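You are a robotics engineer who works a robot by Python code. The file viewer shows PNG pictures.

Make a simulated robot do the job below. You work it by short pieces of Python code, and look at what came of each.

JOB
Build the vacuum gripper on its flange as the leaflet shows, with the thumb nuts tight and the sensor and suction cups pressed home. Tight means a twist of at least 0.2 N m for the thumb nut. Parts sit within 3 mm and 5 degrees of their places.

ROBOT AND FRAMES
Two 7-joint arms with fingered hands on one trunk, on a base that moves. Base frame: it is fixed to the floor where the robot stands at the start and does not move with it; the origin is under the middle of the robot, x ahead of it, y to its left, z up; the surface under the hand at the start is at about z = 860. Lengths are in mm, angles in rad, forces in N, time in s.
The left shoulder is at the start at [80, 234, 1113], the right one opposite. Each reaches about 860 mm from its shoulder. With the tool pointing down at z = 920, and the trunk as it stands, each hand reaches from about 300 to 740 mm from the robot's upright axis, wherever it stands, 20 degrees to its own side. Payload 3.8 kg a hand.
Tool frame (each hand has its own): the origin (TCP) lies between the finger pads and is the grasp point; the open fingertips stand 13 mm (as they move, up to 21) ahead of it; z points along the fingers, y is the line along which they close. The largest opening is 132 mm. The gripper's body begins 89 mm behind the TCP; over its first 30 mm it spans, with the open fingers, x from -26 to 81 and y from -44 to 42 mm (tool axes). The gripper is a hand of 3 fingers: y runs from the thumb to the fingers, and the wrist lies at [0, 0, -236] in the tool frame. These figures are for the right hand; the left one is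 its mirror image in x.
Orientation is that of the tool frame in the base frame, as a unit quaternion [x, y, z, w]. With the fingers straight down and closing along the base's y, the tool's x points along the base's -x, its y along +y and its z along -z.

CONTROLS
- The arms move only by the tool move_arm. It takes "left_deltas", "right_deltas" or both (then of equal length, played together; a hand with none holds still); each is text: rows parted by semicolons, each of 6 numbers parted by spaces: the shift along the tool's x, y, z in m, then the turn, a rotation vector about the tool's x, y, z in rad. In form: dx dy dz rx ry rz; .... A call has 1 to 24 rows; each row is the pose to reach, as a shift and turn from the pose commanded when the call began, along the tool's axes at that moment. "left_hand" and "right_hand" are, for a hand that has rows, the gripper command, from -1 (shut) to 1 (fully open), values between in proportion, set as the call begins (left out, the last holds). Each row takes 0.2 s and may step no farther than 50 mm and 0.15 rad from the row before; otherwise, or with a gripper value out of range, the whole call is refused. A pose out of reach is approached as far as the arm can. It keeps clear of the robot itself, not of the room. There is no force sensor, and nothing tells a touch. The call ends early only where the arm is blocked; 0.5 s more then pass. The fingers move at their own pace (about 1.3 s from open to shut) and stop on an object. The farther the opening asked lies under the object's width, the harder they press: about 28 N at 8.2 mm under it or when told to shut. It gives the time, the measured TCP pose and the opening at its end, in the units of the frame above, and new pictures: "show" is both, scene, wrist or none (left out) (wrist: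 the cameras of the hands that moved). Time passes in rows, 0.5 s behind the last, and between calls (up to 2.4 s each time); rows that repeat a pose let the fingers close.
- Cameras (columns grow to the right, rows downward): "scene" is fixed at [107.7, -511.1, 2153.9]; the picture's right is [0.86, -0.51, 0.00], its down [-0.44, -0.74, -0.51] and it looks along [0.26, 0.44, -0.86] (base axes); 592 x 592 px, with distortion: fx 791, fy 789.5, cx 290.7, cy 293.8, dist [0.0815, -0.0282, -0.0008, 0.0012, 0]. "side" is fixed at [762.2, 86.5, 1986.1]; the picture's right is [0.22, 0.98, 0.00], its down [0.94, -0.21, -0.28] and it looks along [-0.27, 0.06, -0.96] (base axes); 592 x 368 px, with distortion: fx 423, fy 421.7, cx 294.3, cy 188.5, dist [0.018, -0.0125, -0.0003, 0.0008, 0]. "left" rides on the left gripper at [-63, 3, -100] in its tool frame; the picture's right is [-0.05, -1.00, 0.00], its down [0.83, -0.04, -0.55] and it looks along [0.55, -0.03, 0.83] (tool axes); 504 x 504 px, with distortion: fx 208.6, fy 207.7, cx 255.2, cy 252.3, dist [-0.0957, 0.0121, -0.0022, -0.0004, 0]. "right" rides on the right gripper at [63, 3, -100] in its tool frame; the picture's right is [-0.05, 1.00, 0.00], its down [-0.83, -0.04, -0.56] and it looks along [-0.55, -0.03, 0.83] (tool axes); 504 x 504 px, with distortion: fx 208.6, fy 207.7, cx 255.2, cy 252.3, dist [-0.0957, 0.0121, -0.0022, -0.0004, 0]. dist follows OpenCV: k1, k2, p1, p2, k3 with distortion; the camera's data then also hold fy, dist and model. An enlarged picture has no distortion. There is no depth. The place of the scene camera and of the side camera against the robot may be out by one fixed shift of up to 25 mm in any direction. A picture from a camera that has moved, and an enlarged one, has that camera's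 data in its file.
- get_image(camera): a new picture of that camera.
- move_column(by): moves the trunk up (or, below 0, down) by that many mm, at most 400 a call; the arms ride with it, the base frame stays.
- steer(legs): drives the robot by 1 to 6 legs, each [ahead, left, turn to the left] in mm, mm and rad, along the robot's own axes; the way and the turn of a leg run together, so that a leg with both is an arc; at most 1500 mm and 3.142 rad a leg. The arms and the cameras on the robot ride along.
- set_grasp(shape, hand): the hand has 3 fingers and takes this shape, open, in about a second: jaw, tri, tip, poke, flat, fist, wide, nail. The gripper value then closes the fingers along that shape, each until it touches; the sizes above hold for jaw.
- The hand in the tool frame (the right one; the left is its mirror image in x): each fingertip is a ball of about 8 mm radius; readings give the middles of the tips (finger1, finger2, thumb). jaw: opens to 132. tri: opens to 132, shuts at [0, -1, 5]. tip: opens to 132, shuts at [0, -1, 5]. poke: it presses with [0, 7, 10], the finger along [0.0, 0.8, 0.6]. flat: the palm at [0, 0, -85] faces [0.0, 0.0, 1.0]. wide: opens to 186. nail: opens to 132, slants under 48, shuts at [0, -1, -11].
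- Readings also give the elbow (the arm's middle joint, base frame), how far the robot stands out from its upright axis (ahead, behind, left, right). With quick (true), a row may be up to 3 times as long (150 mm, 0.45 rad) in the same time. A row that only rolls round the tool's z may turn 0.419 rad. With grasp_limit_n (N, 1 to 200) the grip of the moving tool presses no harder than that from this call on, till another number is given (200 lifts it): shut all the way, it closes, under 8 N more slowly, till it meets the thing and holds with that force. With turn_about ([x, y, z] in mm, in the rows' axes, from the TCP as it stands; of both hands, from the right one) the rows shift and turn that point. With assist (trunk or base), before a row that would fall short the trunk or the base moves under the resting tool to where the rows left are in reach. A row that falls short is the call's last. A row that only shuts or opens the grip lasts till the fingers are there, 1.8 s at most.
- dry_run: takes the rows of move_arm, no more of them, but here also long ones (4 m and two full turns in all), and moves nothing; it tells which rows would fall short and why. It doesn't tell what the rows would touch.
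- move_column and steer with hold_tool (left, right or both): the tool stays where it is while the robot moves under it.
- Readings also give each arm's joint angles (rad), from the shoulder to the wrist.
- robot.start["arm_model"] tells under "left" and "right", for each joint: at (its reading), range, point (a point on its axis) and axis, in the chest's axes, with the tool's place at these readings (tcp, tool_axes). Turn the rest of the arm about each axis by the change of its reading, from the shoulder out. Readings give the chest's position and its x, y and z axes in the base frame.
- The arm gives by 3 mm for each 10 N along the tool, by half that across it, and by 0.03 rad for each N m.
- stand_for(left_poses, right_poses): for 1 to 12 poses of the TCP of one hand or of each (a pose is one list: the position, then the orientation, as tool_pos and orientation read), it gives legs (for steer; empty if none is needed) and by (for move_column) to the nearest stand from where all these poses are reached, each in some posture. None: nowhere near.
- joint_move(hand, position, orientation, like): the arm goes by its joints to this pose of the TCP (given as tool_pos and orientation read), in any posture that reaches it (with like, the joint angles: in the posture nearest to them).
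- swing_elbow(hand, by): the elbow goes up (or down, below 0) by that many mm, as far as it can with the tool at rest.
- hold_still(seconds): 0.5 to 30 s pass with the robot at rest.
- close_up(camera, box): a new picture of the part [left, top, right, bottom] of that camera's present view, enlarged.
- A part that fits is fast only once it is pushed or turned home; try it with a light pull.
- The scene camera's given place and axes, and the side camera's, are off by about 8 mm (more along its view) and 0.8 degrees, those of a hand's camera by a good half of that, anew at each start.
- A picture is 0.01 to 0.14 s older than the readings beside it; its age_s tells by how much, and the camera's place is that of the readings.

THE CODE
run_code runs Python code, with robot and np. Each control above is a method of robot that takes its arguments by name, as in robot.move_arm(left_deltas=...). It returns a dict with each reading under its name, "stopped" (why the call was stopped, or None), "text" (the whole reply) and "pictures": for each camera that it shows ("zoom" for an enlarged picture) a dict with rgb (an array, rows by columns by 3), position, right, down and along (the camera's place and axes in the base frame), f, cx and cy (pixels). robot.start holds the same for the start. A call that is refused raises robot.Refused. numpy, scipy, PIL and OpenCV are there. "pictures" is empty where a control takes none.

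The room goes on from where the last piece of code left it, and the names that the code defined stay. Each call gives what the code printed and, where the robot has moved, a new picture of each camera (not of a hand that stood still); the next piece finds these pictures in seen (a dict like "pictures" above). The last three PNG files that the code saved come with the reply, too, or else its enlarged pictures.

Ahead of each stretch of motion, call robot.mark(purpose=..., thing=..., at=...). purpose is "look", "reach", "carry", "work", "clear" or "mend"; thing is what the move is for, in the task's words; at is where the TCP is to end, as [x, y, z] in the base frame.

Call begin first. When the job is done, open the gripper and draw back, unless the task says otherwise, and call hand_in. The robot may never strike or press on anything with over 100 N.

Request:
begin()

```text
The code runs in /workdir/runs/start0.
clock: 0.0
left_tool_pos: [591.8, 142.9, 987.6]
left_orientation: [0.0, 1.0, 0.0, 0.0]
left_opening: 132.0
left_shape: jaw
left_fingertips: [[-12.4, 73.8, 4.9], [12.6, 74.0, 4.7], [0.1, -75.5, 3.7]]
left_joint angles: [2.15, 0.922, -1.454, 1.29, -1.299, 1.621, -0.735]
left_elbow: [367.5, 345.6, 1202.1]
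right_tool_pos: [309.4, -204.3, 1241.1]
right_orientation: [0.0, 1.0, 0.0, 0.001]
right_opening: 131.7
right_shape: jaw
right_fingertips: [[11.8, 74.2, 4.8], [-12.3, 74.5, 4.4], [0.3, -74.6, 3.6]]
right_joint angles: [0.36, 2.56, 0.815, 1.662, -0.48, 1.864, 2.417]
right_elbow: [116.8, -404.4, 1367.4]
trunk travel left (down, up): [-400.0, 82.0]
robot x, y, heading: [0.1, 1.8, 0.001]
stands out: [679.0, 280.0, 417.0, 483.0]
chest position: [34.1, 0.5, 1101.1]
chest axes: [[0.9148, 0.0, -0.4039], [0.0, 1.0, 0.0], [0.4039, 0.0, 0.9148]]
at 0 s; pictures: scene, right, left, side
```

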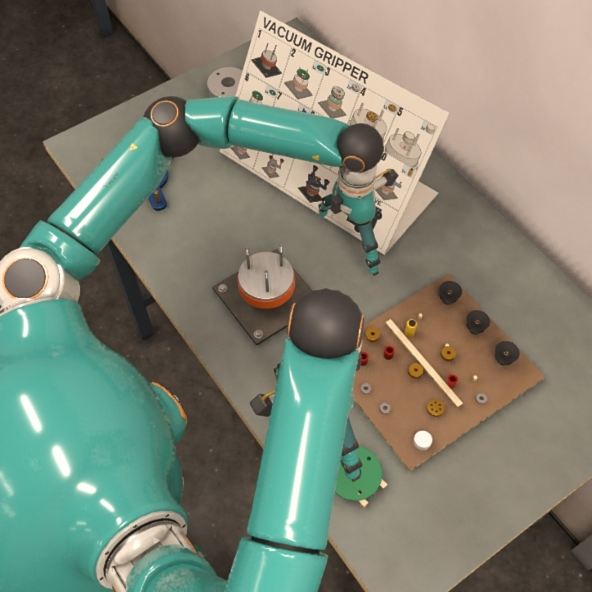

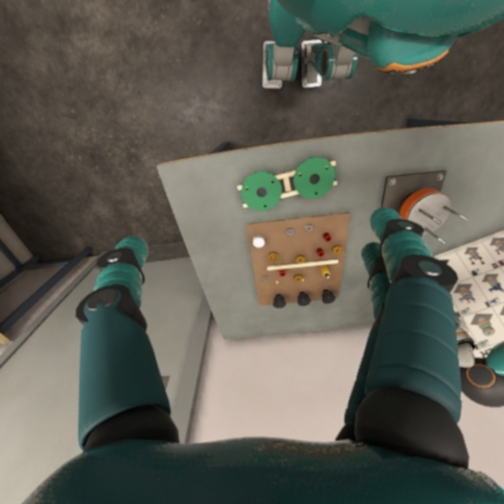

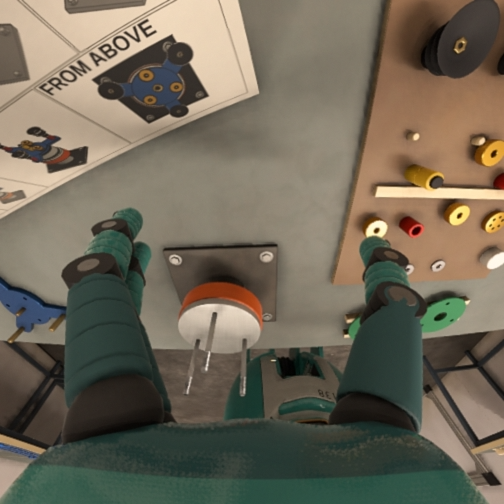

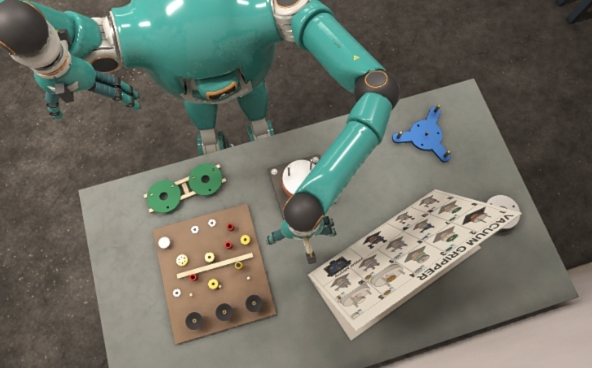

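```python
from PIL import Image
import cv2, json
print({k:v for k,v in robot.start.items() if k not in('pictures','text')})
def cu(cam,box,name=None):
    r=robot.close_up(camera=cam,box=box)
    p=r['pictures']['zoom']
    if name: Image.fromarray(p['rgb']).save(name)
    return p
a=cu('scene',[220,0,460,240],'a.png')
b=cu('side',[300,170,530,350],'b.png')
c=cu('scene',[340,260,560,480],'c.png')
print(a['rgb'].shape,{k:v for k,v in a.items() if k!='rgb'})
```

```text
{'stopped': None, 'clock': 0.0, 'left_tool_pos': [591.8, 142.9, 987.6], 'left_orientation': [0.0, 1.0, 0.0, 0.0], 'left_opening': 132.0, 'left_shape': 'jaw', 'left_fingertips': [[-12.4, 73.8, 4.9], [12.6, 74.0, 4.7], [0.1, -75.5, 3.7]], 'left_joint angles': [2.15, 0.922, -1.454, 1.29, -1.299, 1.621, -0.735], 'left_elbow': [367.5, 345.6, 1202.1], 'right_tool_pos': [309.4, -204.3, 1241.1], 'right_orientation': [0.0, 1.0, 0.0, 0.001], 'right_opening': 131.7, 'right_shape': 'jaw', 'right_fingertips': [[11.8, 74.2, 4.8], [-12.3, 74.5, 4.4], [0.3, -74.6, 3.6]], 'right_joint angles': [0.36, 2.56, 0.815, 1.662, -0.48, 1.864, 2.417], 'right_elbow': [116.8, -404.4, 1367.4], 'trunk travel left (down, up)': [-400.0, 82.0], 'robot x, y, heading': [0.1, 1.8, 0.001], 'stands out': [679.0, 280.0, 417.0, 483.0], 'chest position': [34.1, 0.5, 1101.1], 'chest axes': [[0.9148, 0.0, -0.4039], [0.0, 1.0, 0.0], [0.4039, 0.0, 0.9148]], 'arm_model': {'left': {'at': [2.15112, 0.92223, -1.45386, 1.28962, -1.29852, 1.62176, -0.73409], 'range': [[-1.15192, 2.96706], [-0.40143, 2.56563], [-2.56563, 2.56563], [0.03491, 2.51327], [-2.86234, 2.86234], [-2.00713, 2.00713], [-3.00197, 3.00197]], 'point': [[20.0, 173.9, 0.0], [37.1, 233.6, 30.2], [102.8, 274.7, 88.0], [268.6, 344.2, 227.6], [340.9, 293.1, 273.5], [460.7, 143.2, 337.8], [482.9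, 143.2, 287.5]], 'axis': [[0.0, -0.9553, -0.2955], [-0.5482, -0.2472, 0.799], [-0.6796, -0.4251, -0.5978], [0.6014, 0.1439, -0.7859], [-0.5922, 0.7406, -0.3176], [0.6783, 0.6709, 0.2997], [-0.4043, 0.0002, 0.9146]], 'slides': [False, False, False, False, False, False, False], 'tcp': [556.2, 143.2, 121.6], 'tool_axes': [[-0.9146, -0.0013, -0.4043], [-0.0011, 1.0, -0.0007], [0.4043, -0.0002, -0.9146]]}, 'right': {'at': [0.35901, 2.56005, 0.81455, 1.6619, -0.48014, 1.86384, 2.41711], 'range': [[-1.15192, 2.96706], [-0.40143, 2.56563], [-2.56563, 2.56563], [0.03491, 2.51327], [-2.86234, 2.86234], [-2.00713, 2.00713], [-3.00197, 3.00197]], 'point': [[20.0, -173.9, 0.0], [27.2, -242.5, 1.2], [5.6, -296.8, 78.3], [-31.7, -403.7, 275.8], [7.1, -350.2, 350.4], [100.9, -205.1, 455.8], [123.1, -205.1, 405.5]], 'axis': [[0.0, -0.9553, 0.2955], [-0.9362, -0.1039, -0.3357], [-0.2235, -0.5614, 0.7968], [-0.8672, 0.4878, 0.1005], [0.4636, 0.7169, 0.5208], [-0.685, 0.6628, -0.3026], [0.4041, 0.0001, -0.9147]], 'slides': [False, False, False, False, False, False, False], 'tcp': [196.4, -205.1, 239.6], 'tool_axes': [[-0.9147, 0.0, -0.4041], [-0.0001, 1.0, 0.0001], [0.4041, 0.0001, -0.9147]]}}}
(592, 592, 3) {'position': array([ 107.7, -511.1, 2153.9]), 'right': array([ 0.862 , -0.5069,  0.    ]), 'down': array([-0.4373, -0.7436, -0.5058]), 'along': array([ 0.2564,  0.436 , -0.8626]), 'f': 1958.3, 'cx': 174.8, 'cy': 722.4, 'age_s': 0.071}
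at 0 s; pictures: a.png, b.png, c.png
```

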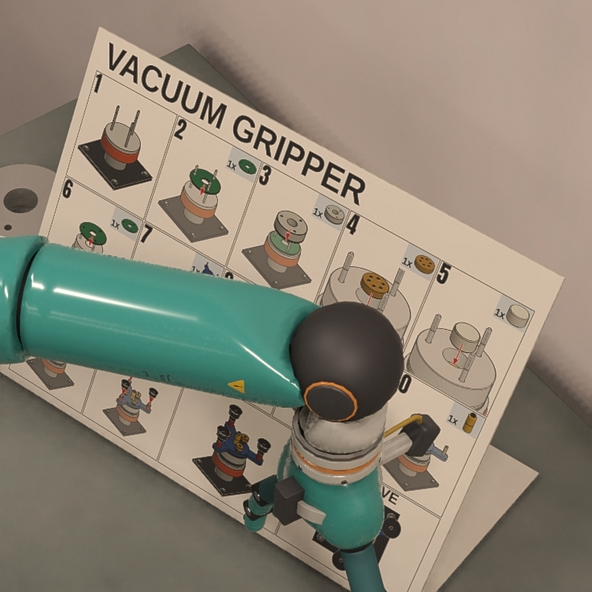

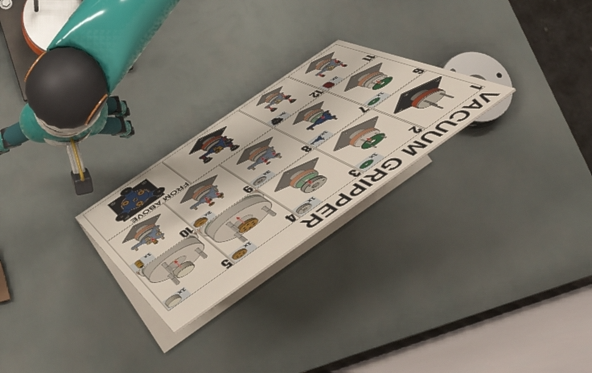

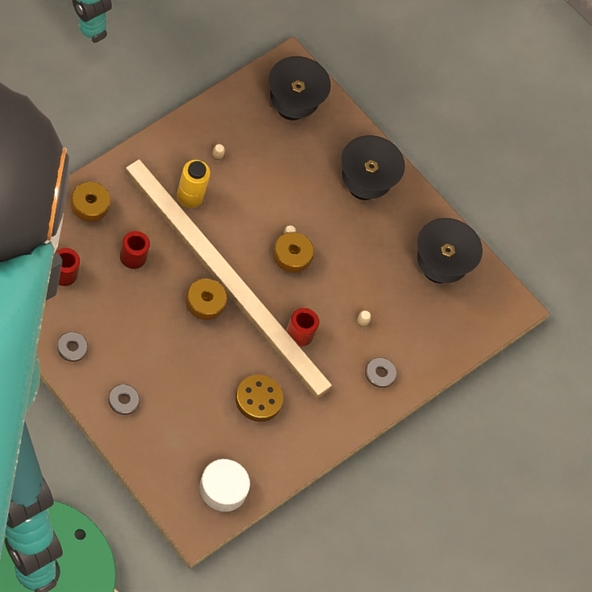

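```python
def big(p,name,rot=0,s=1.7):
    im=Image.fromarray(p['rgb'])
    if rot: im=im.rotate(rot,expand=True,resample=Image.BICUBIC)
    im=im.resize((int(im.width*s),int(im.height*s)),Image.LANCZOS); im.save(name)
a=cu('side',[400,180,500,270]); big(a,'a.png',155)
b=cu('side',[320,220,420,320]); big(b,'b.png',155)
c=cu('left',[0,0,260,230]); big(c,'c.png',0)
```

```text
at 0 s; pictures: a.png, b.png, c.png
```

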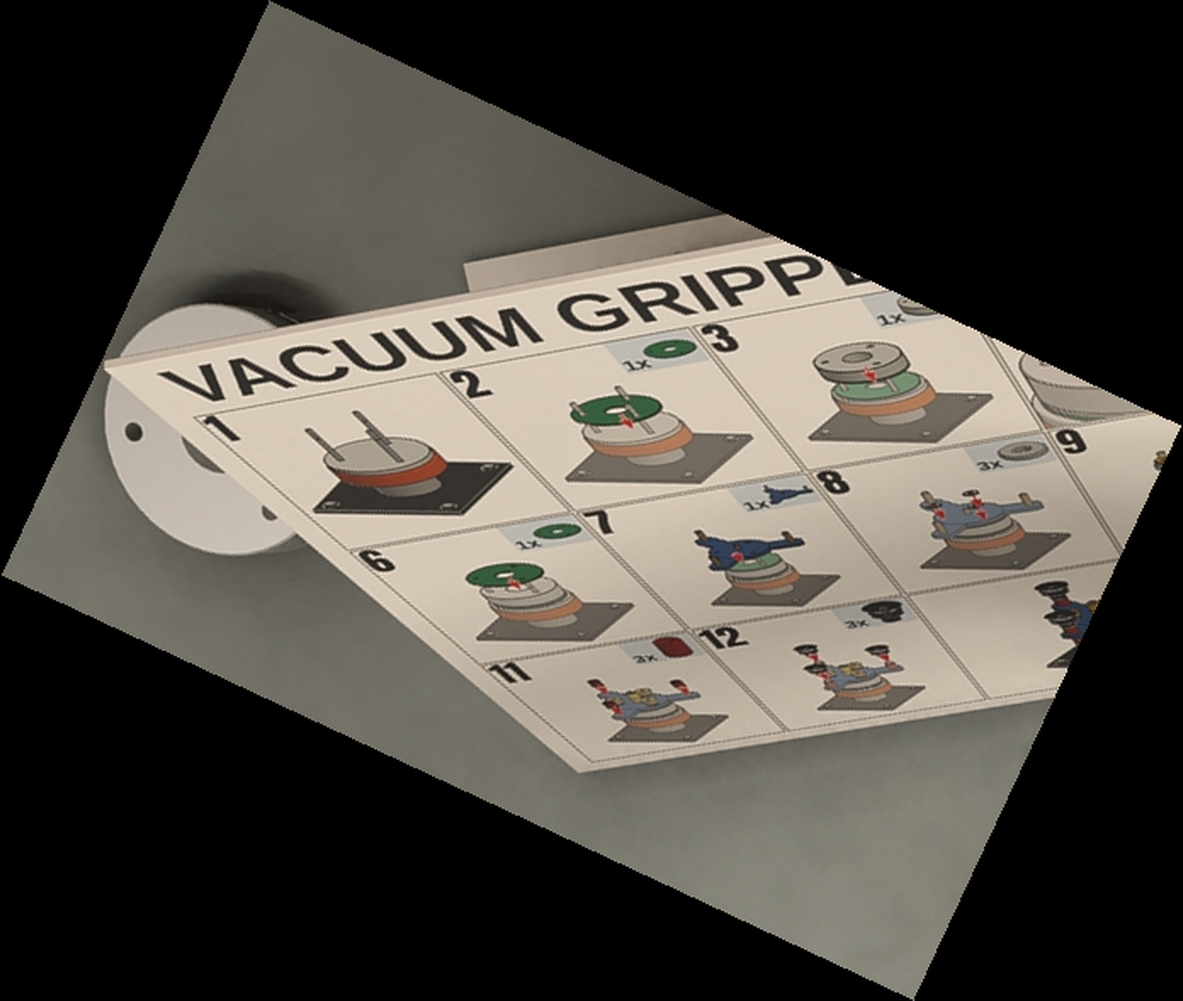

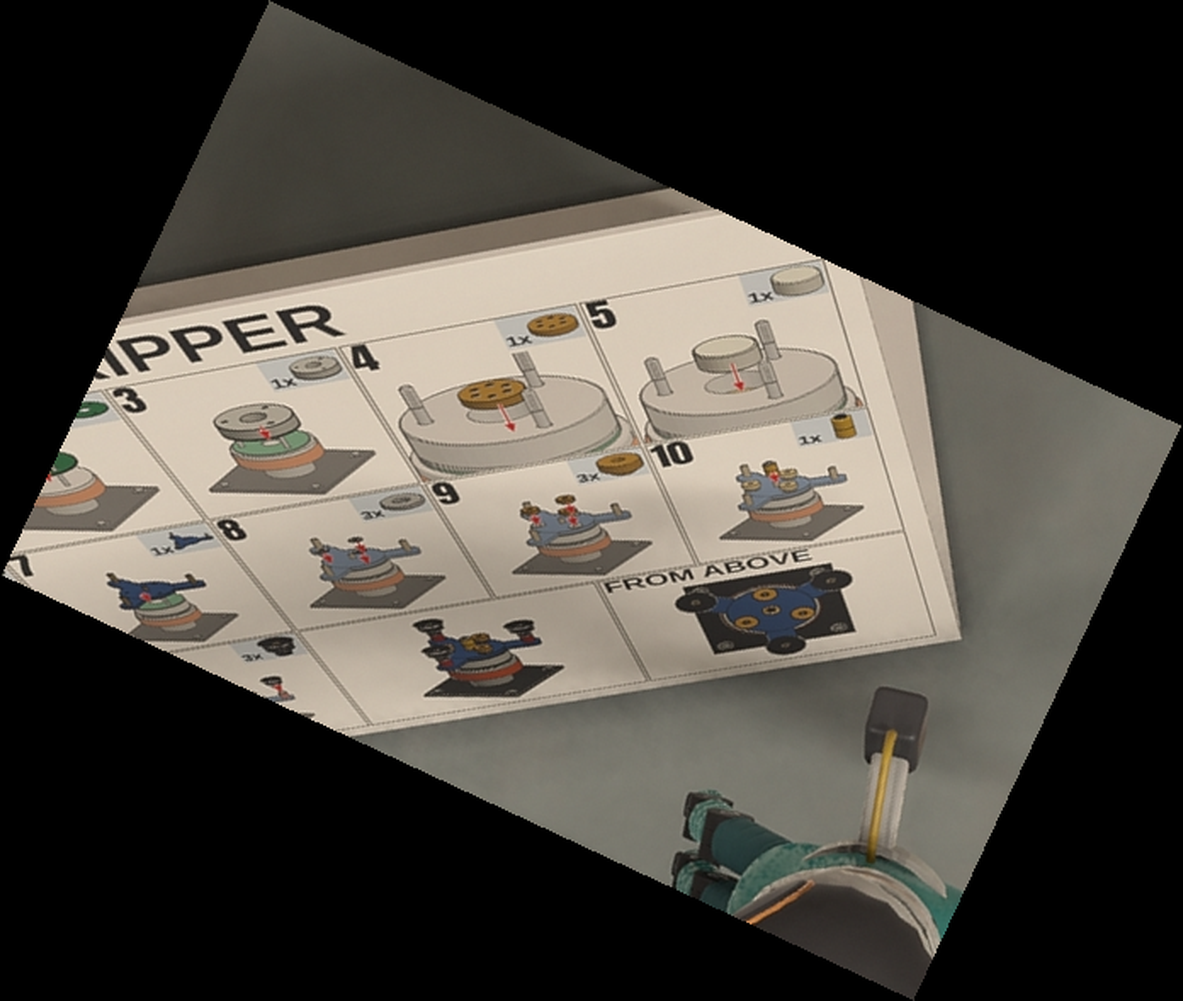

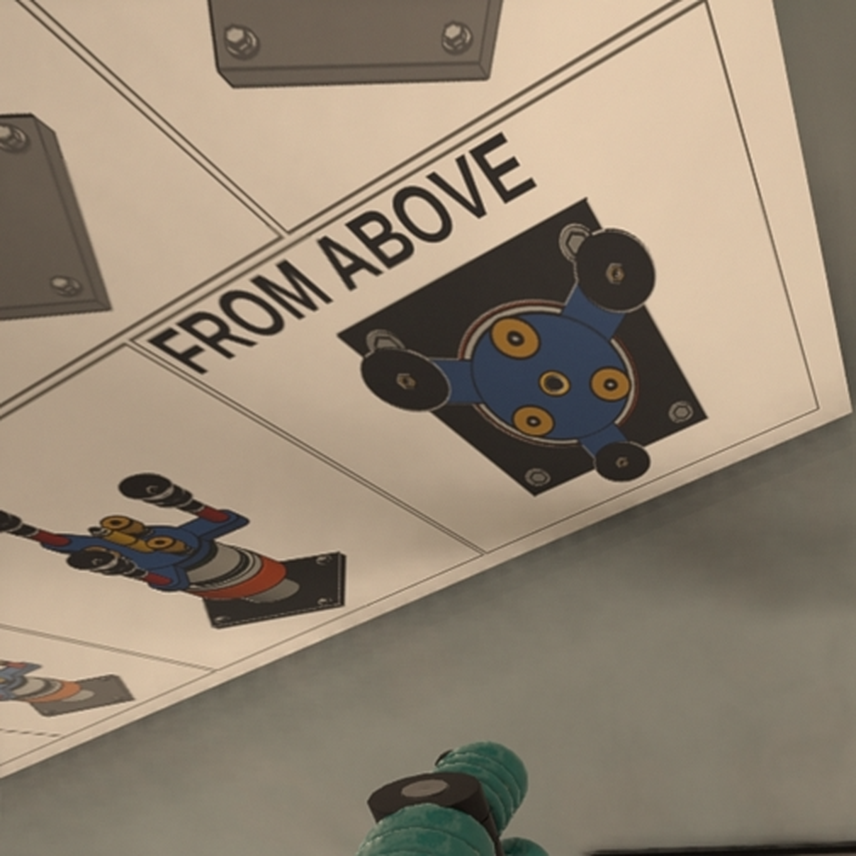

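```python
a=cu('scene',[245,20,345,120]); big(a,'a.png',0)
b=cu('scene',[345,80,445,180]); big(b,'b.png',0)
c=cu('scene',[230,125,350,225]); big(c,'c.png',0)
```

```text
at 0 s; pictures: a.png, b.png, c.png
```

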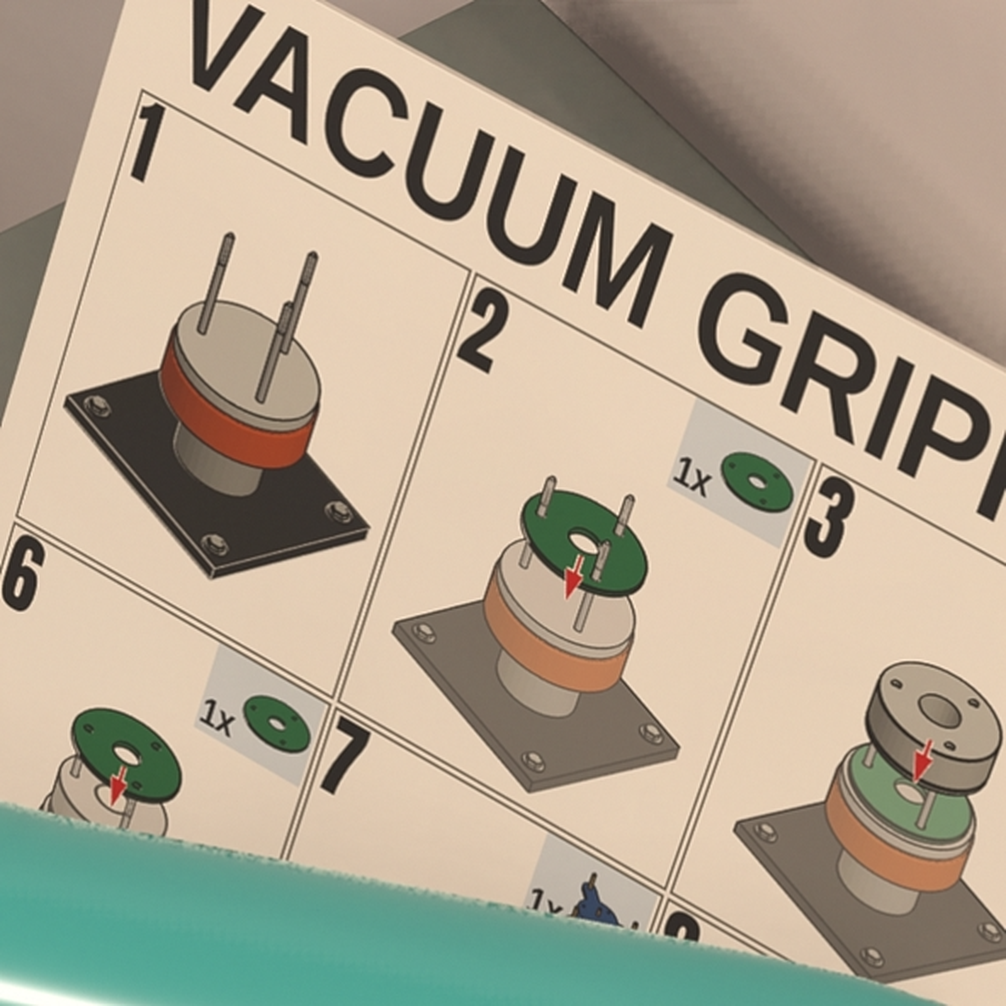

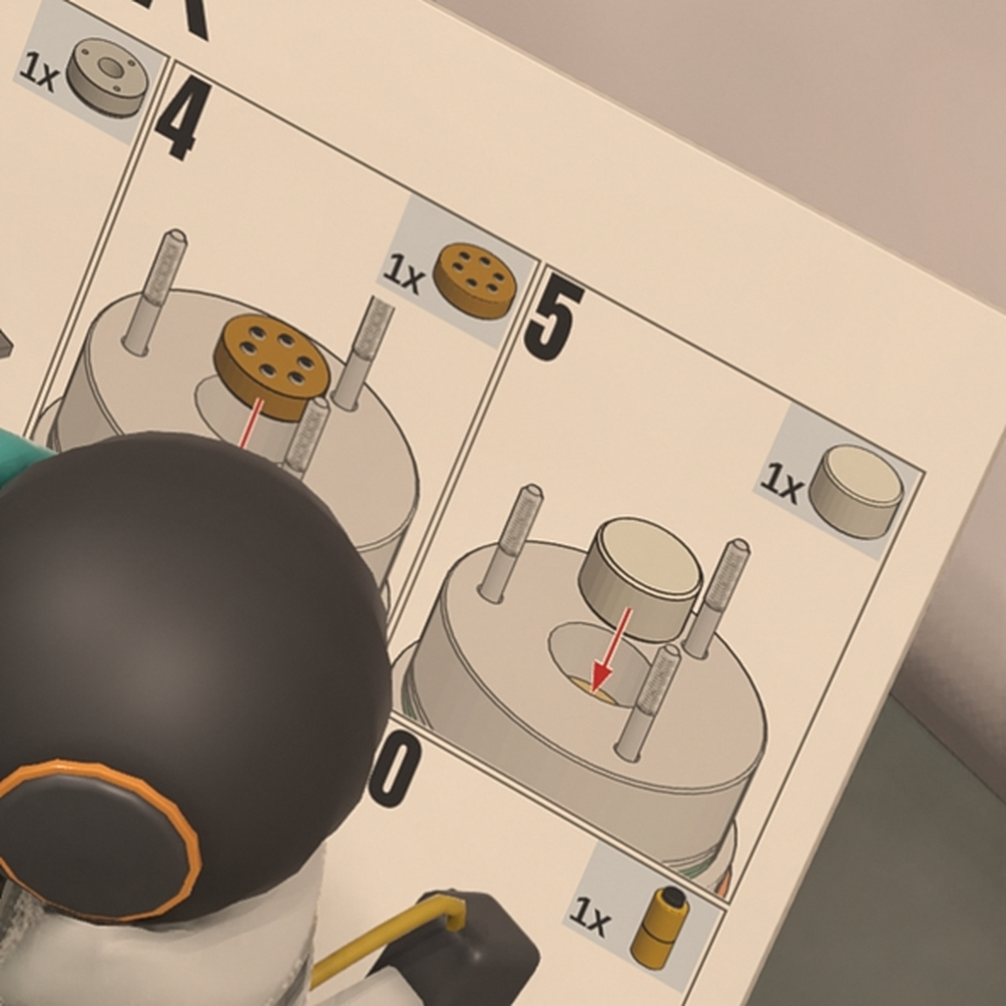

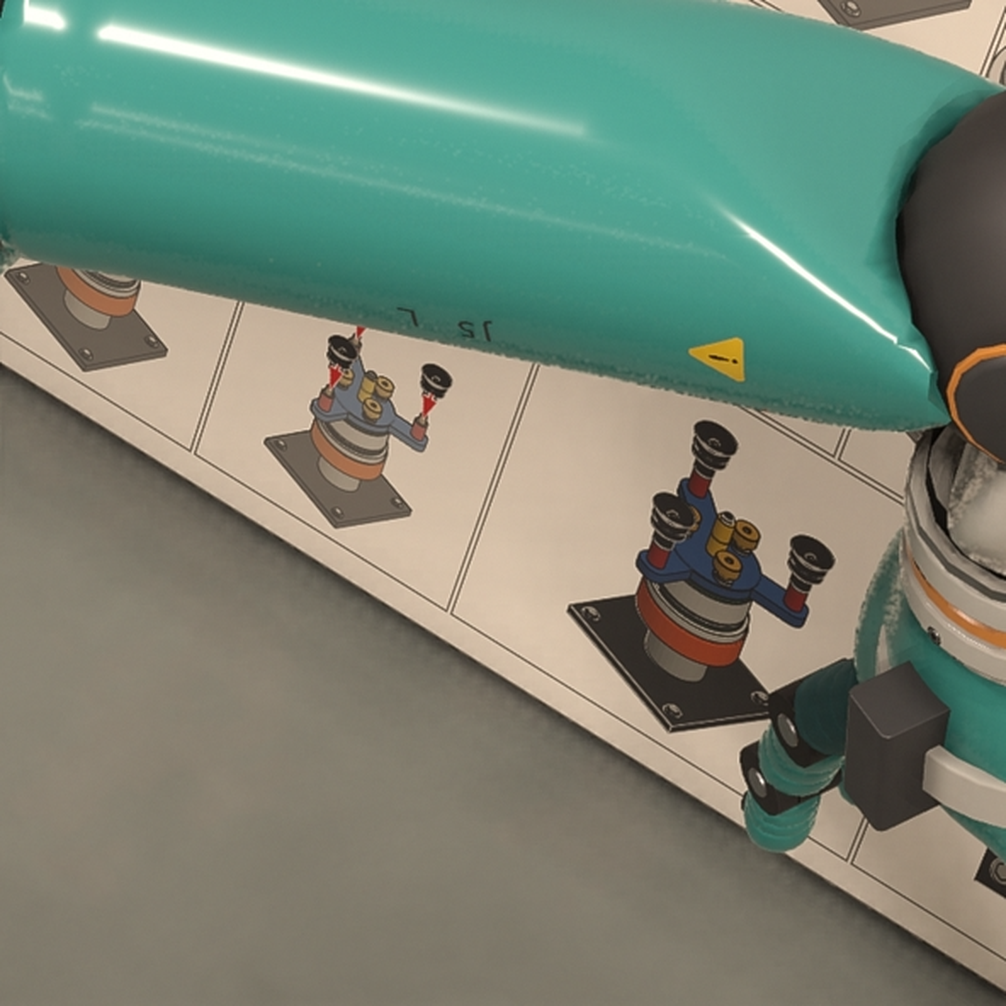

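```python
a=cu('scene',[205,235,325,355]); big(a,'a.png',0)
b=cu('side',[385,95,465,175]); big(b,'b.png',0)
c=cu('side',[135,140,245,230]); big(c,'c.png',0)
```

```text
at 0 s; pictures: a.png, b.png, c.png
```

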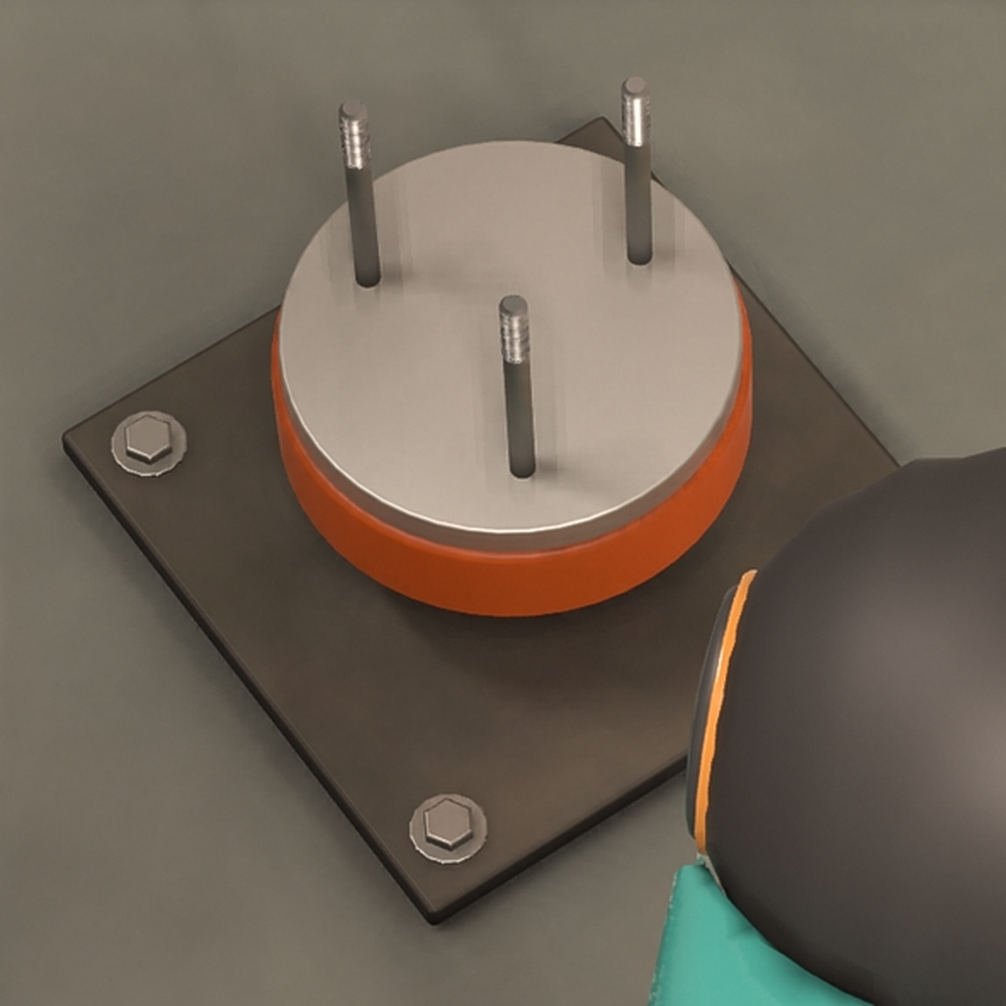

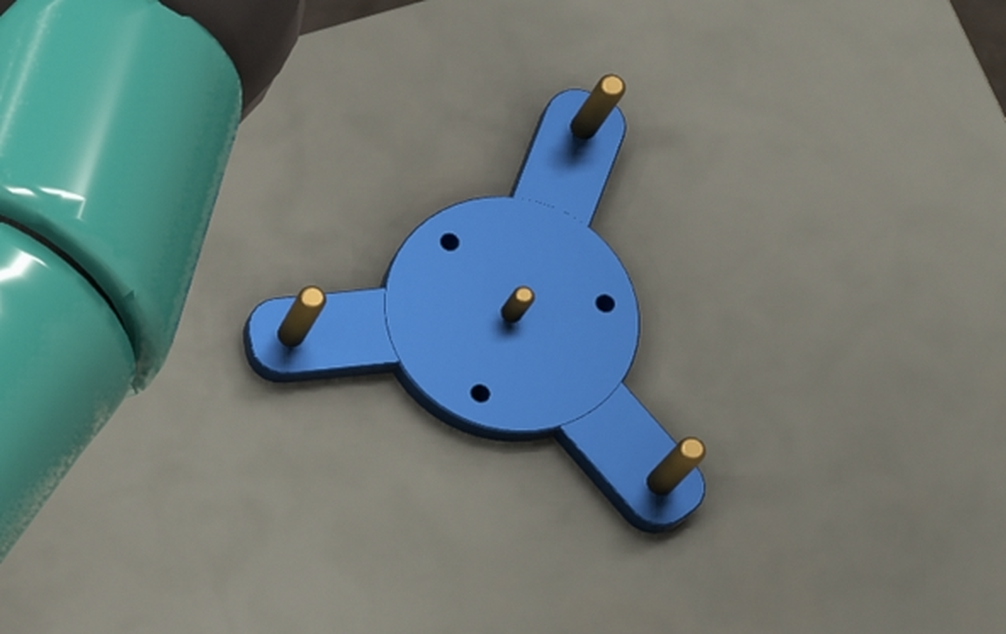

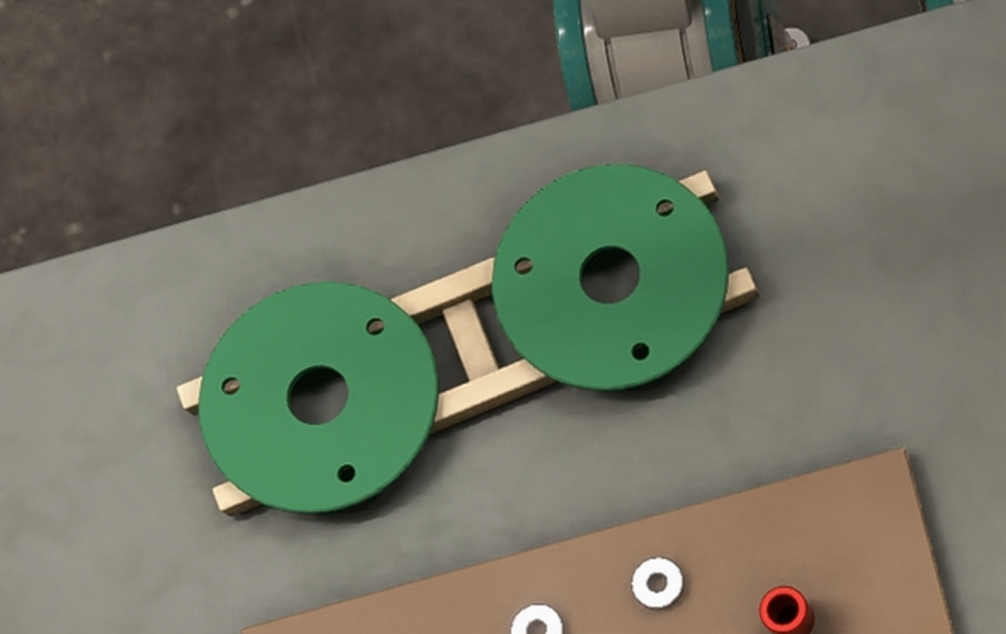

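```python
from scipy.spatial.transform import Rotation as Rot
from scipy.optimize import least_squares
S=robot.start['pictures']
for k,v in S.items(): print(k,{kk:vv for kk,vv in v.items() if kk!='rgb'})
def Rc(p): 
    M=np.array([p['right'],p['down'],p['along']],float); U,_,Vt=np.linalg.svd(M); return U@Vt
def ray(p,u,v):
    if 'dist' in p and p['dist'] is not None:
        K=np.array([[p['f'],0,p['cx']],[0,p.get('fy',p['f']),p['cy']],[0,0,1.]])
        x,y=cv2.undistortPointsIter(np.array([[[u,v]]],float),K,np.array(p['dist'],float),None,None,(3,100,1e-9))[0,0]
    else: x,y=(u-p['cx'])/p['f'],(v-p['cy'])/p['f']
    d=Rc(p).T@np.array([x,y,1.]); return np.array(p['position'],float),d/np.linalg.norm(d)
def onz(p,u,v,z):
    o,d=ray(p,u,v); return o+d*(z-o[2])/d[2]
for n,uv in dict(body=(503,211),spider=(426,135),g1=(163,197),g2=(205,180),tray1=(152,228),tray2=(242,204),tray3=(277,315),tray4=(175,343),t1=(79,190),t2=(473,79),t3=(578,297),lf1=(307,274),lf2=(436,190)).items(): print(n,onz(S['side'],*uv,865).round())
a=cu('side',[470,180,540,245]); big(a,'a.png',0)
b=cu('side',[145,200,285,350]); big(b,'b.png',0,2.3)
c=cu('scene',[190,45,270,125]); big(c,'c.png',0)
```

```text
scene {'position': array([ 107.7, -511.1, 2153.9]), 'right': array([ 0.862 , -0.5069,  0.    ]), 'down': array([-0.4373, -0.7436, -0.5058]), 'along': array([ 0.2564,  0.436 , -0.8626]), 'f': 791.0, 'cx': 290.7, 'cy': 293.8, 'fy': 789.5, 'dist': array([ 0.0815, -0.0282, -0.0008,  0.0012,  0.    ]), 'model': 'radial', 'age_s': 0.071}
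right {'position': array([ 247.6, -201.2, 1340.1]), 'right': array([ 5.190e-02,  9.987e-01, -6.000e-04]), 'down': array([ 0.8298, -0.0428,  0.5565]), 'along': array([ 0.5557, -0.0294, -0.8308]), 'f': 208.6, 'cx': 255.2, 'cy': 252.3, 'fy': 207.7, 'dist': array([-0.0957,  0.0121, -0.0022, -0.0004,  0.    ]), 'model': 'radial', 'age_s': 0.024}
left {'position': array([ 655.5,  145.5, 1087.8]), 'right': array([ 5.380e-02, -9.986e-01,  5.000e-04]), 'down': array([-0.8305, -0.0445,  0.5554]), 'along': array([-0.5545, -0.0303, -0.8316]), 'f': 208.6, 'cx': 255.2, 'cy': 252.3, 'fy': 207.7, 'dist': array([-0.0957,  0.0121, -0.0022, -0.0004,  0.    ]), 'model': 'radial', 'age_s': 0.045}
side {'position': array([ 762.2,   86.5, 1986.1]), 'right': array([0.2155, 0.9765, 0.    ]), 'down': array([ 0.9382, -0.207 , -0.2774]), 'along': array([-0.2709,  0.0598, -0.9607]), 'f': 423.0, 'cx': 294.3, 'cy': 188.5, 'fy': 421.7, 'dist': array([ 0.018 , -0.0125, -0.0003,  0.0008,  0.    ]), 'model': 'radial', 'age_s': 0.061}
body [630. 694. 865.]
spider [371. 558. 865.]
g1 [ 392. -200.  865.]
g2 [369. -80. 865.]
tray1 [ 472. -240.  865.]
tray2 [458.   7. 865.]
tray3 [764.  41. 865.]
tray4 [ 774. -220.  865.]
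t1 [ 323. -423.  865.]
t2 [229. 747. 865.]
t3 [884. 800. 865.]
lf1 [680. 138. 865.]
lf2 [534. 536. 865.]
at 0 s; pictures: a.png, b.png, c.png
```

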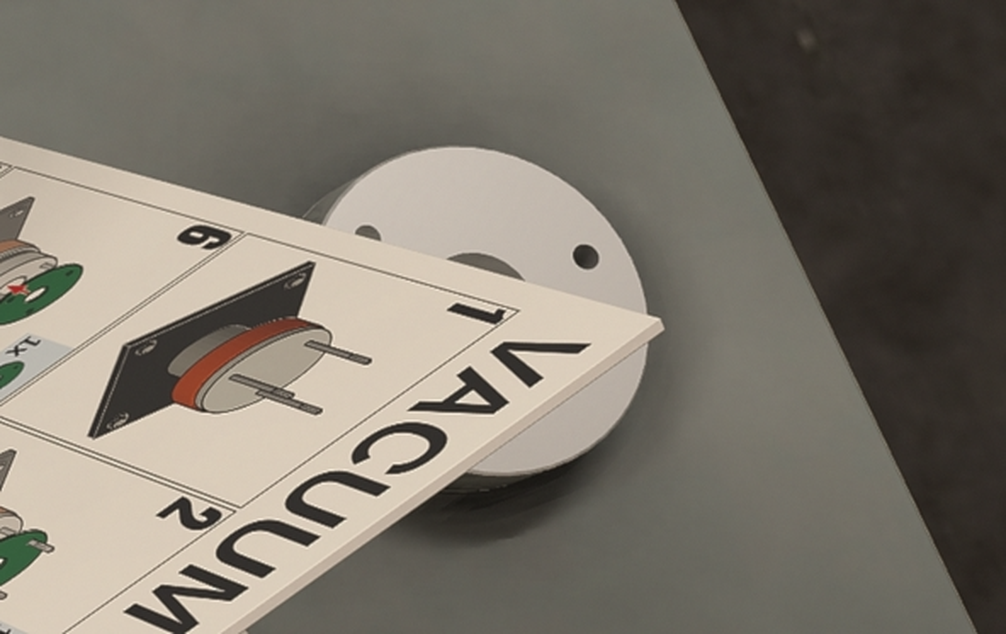

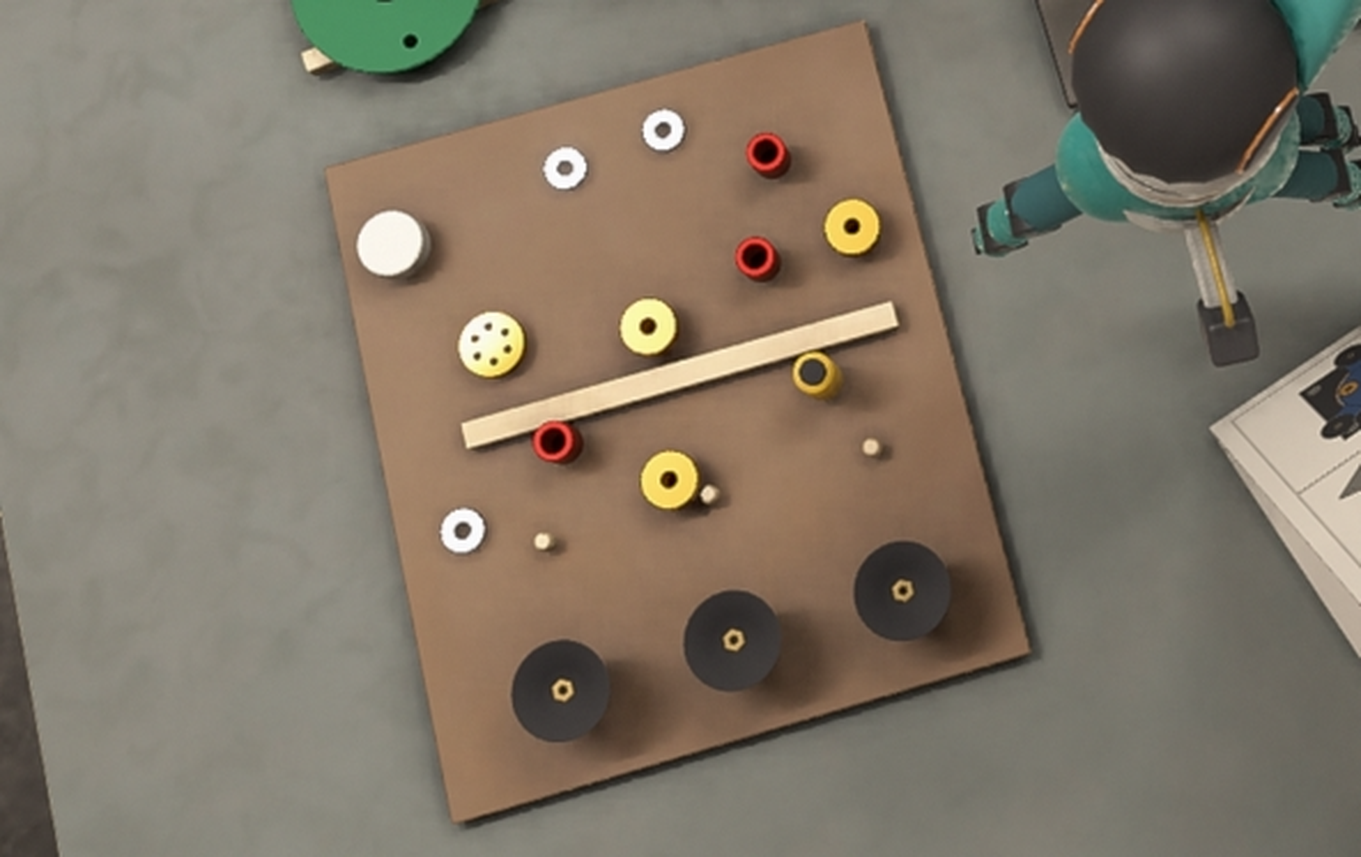

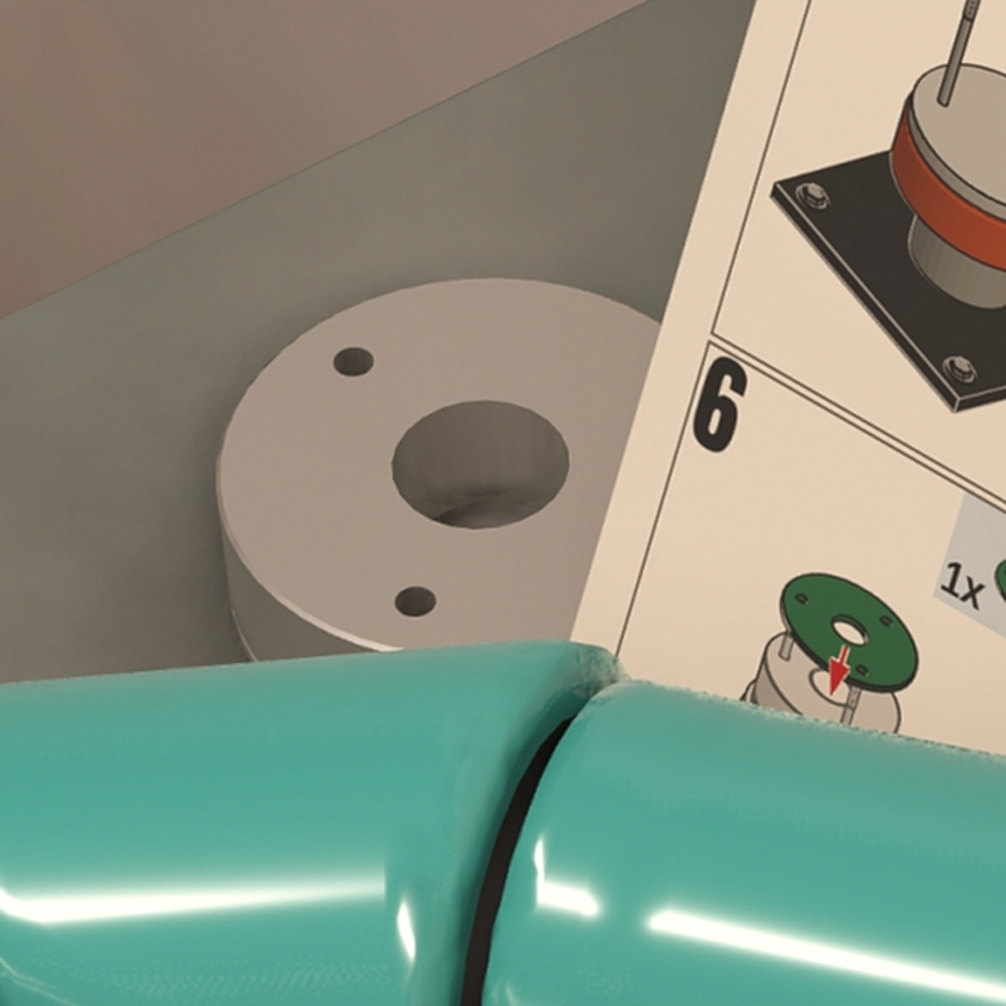

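```python
ST={k:v for k,v in robot.start.items() if k!='pictures'}
PIC={}
def Z(name,cam,box,save=None,s=1.7):
    r=robot.close_up(camera=cam,box=[float(b) for b in box]); p=dict(r['pictures']['zoom']); p['cam']=cam
    PIC[name]=p
    if save: big(p,save,0,s)
    return p
Z('L0f','left',[150,230,300,400],'a.png')
Z('L0t','left',[350,120,504,300],'b.png')
Z('R0t','right',[230,145,360,320],'c.png')
for n in PIC: print(n,PIC[n]['rgb'].shape,PIC[n]['f'],PIC[n]['cx'],PIC[n]['cy'])
r=robot.close_up(camera='left',box=[150,230,300,400]); print(r.keys()); print(r['text'])
```

```text
L0f (504, 504, 3) 570.1 342.8 62.3
L0t (504, 504, 3) 488.9 -211.7 369.8
R0t (504, 504, 3) 571.7 136.3 309.9
dict_keys(['stopped', 'text', '2.73 times; it has an f, cx and cy of its own', 'pictures'])
2.73 times; it has an f, cx and cy of its own
at 0 s; pictures: a.png, b.png, c.png
```

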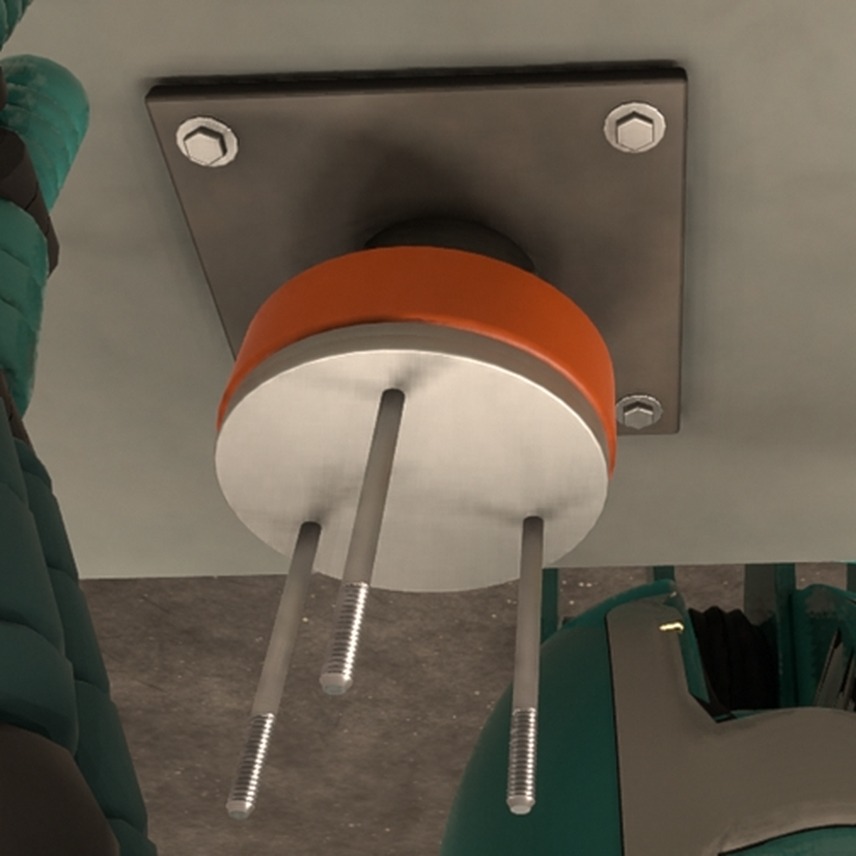

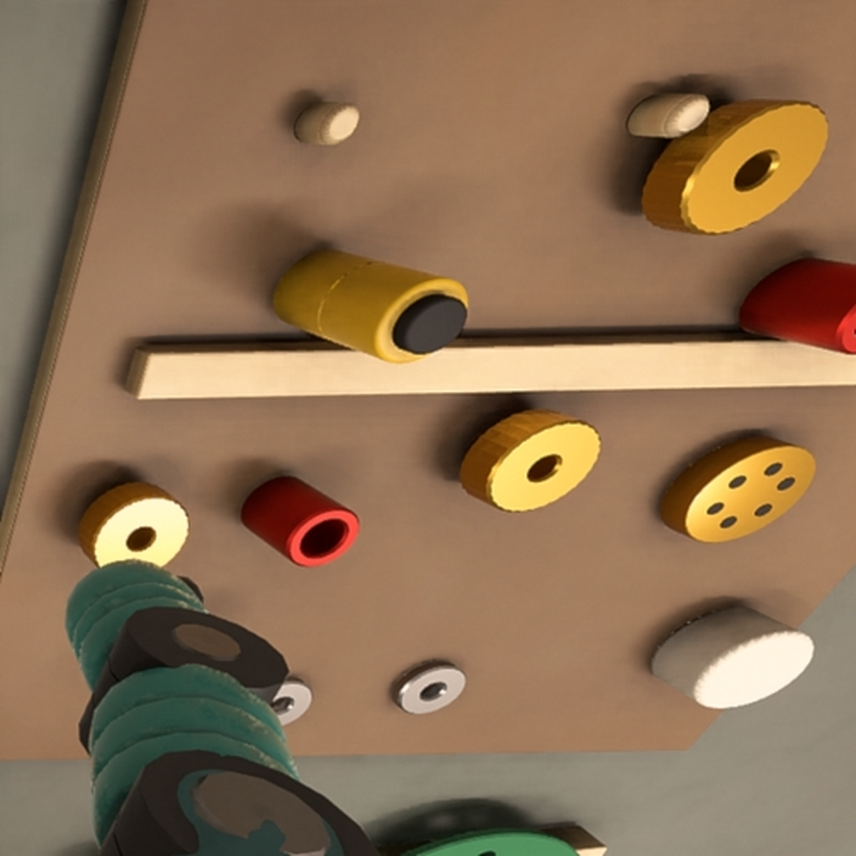

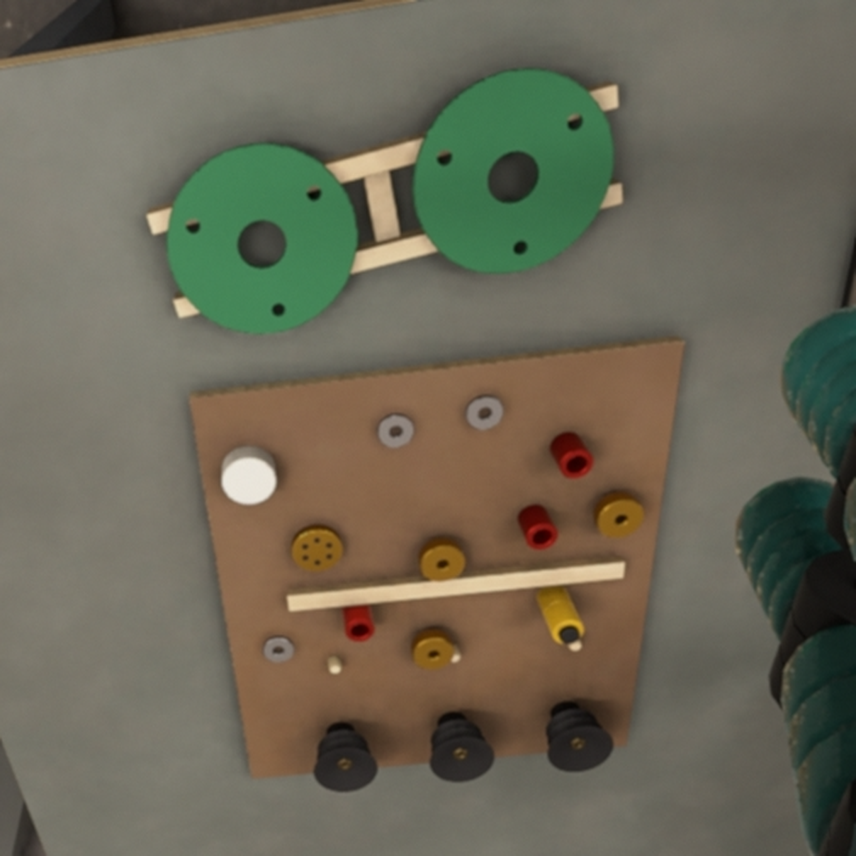

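```python
Z('S0t','scene',[340,260,560,480]);Z('S0f','scene',[205,235,325,355])
Z('D0t','side',[145,200,285,350]);Z('D0g','side',[135,140,245,230]);Z('D0s','side',[385,95,465,175])
Z('D0b','side',[470,180,540,245]);Z('S0b','scene',[190,45,270,125])
Z('R0f','right',[375,160,480,265],'a.png')
Z('L0s','left',[0,260,100,360],'b.png')
Z('L0c','left',[400,0,504,104],'c.png')
```

```text
at 0 s; pictures: a.png, b.png, c.png
```

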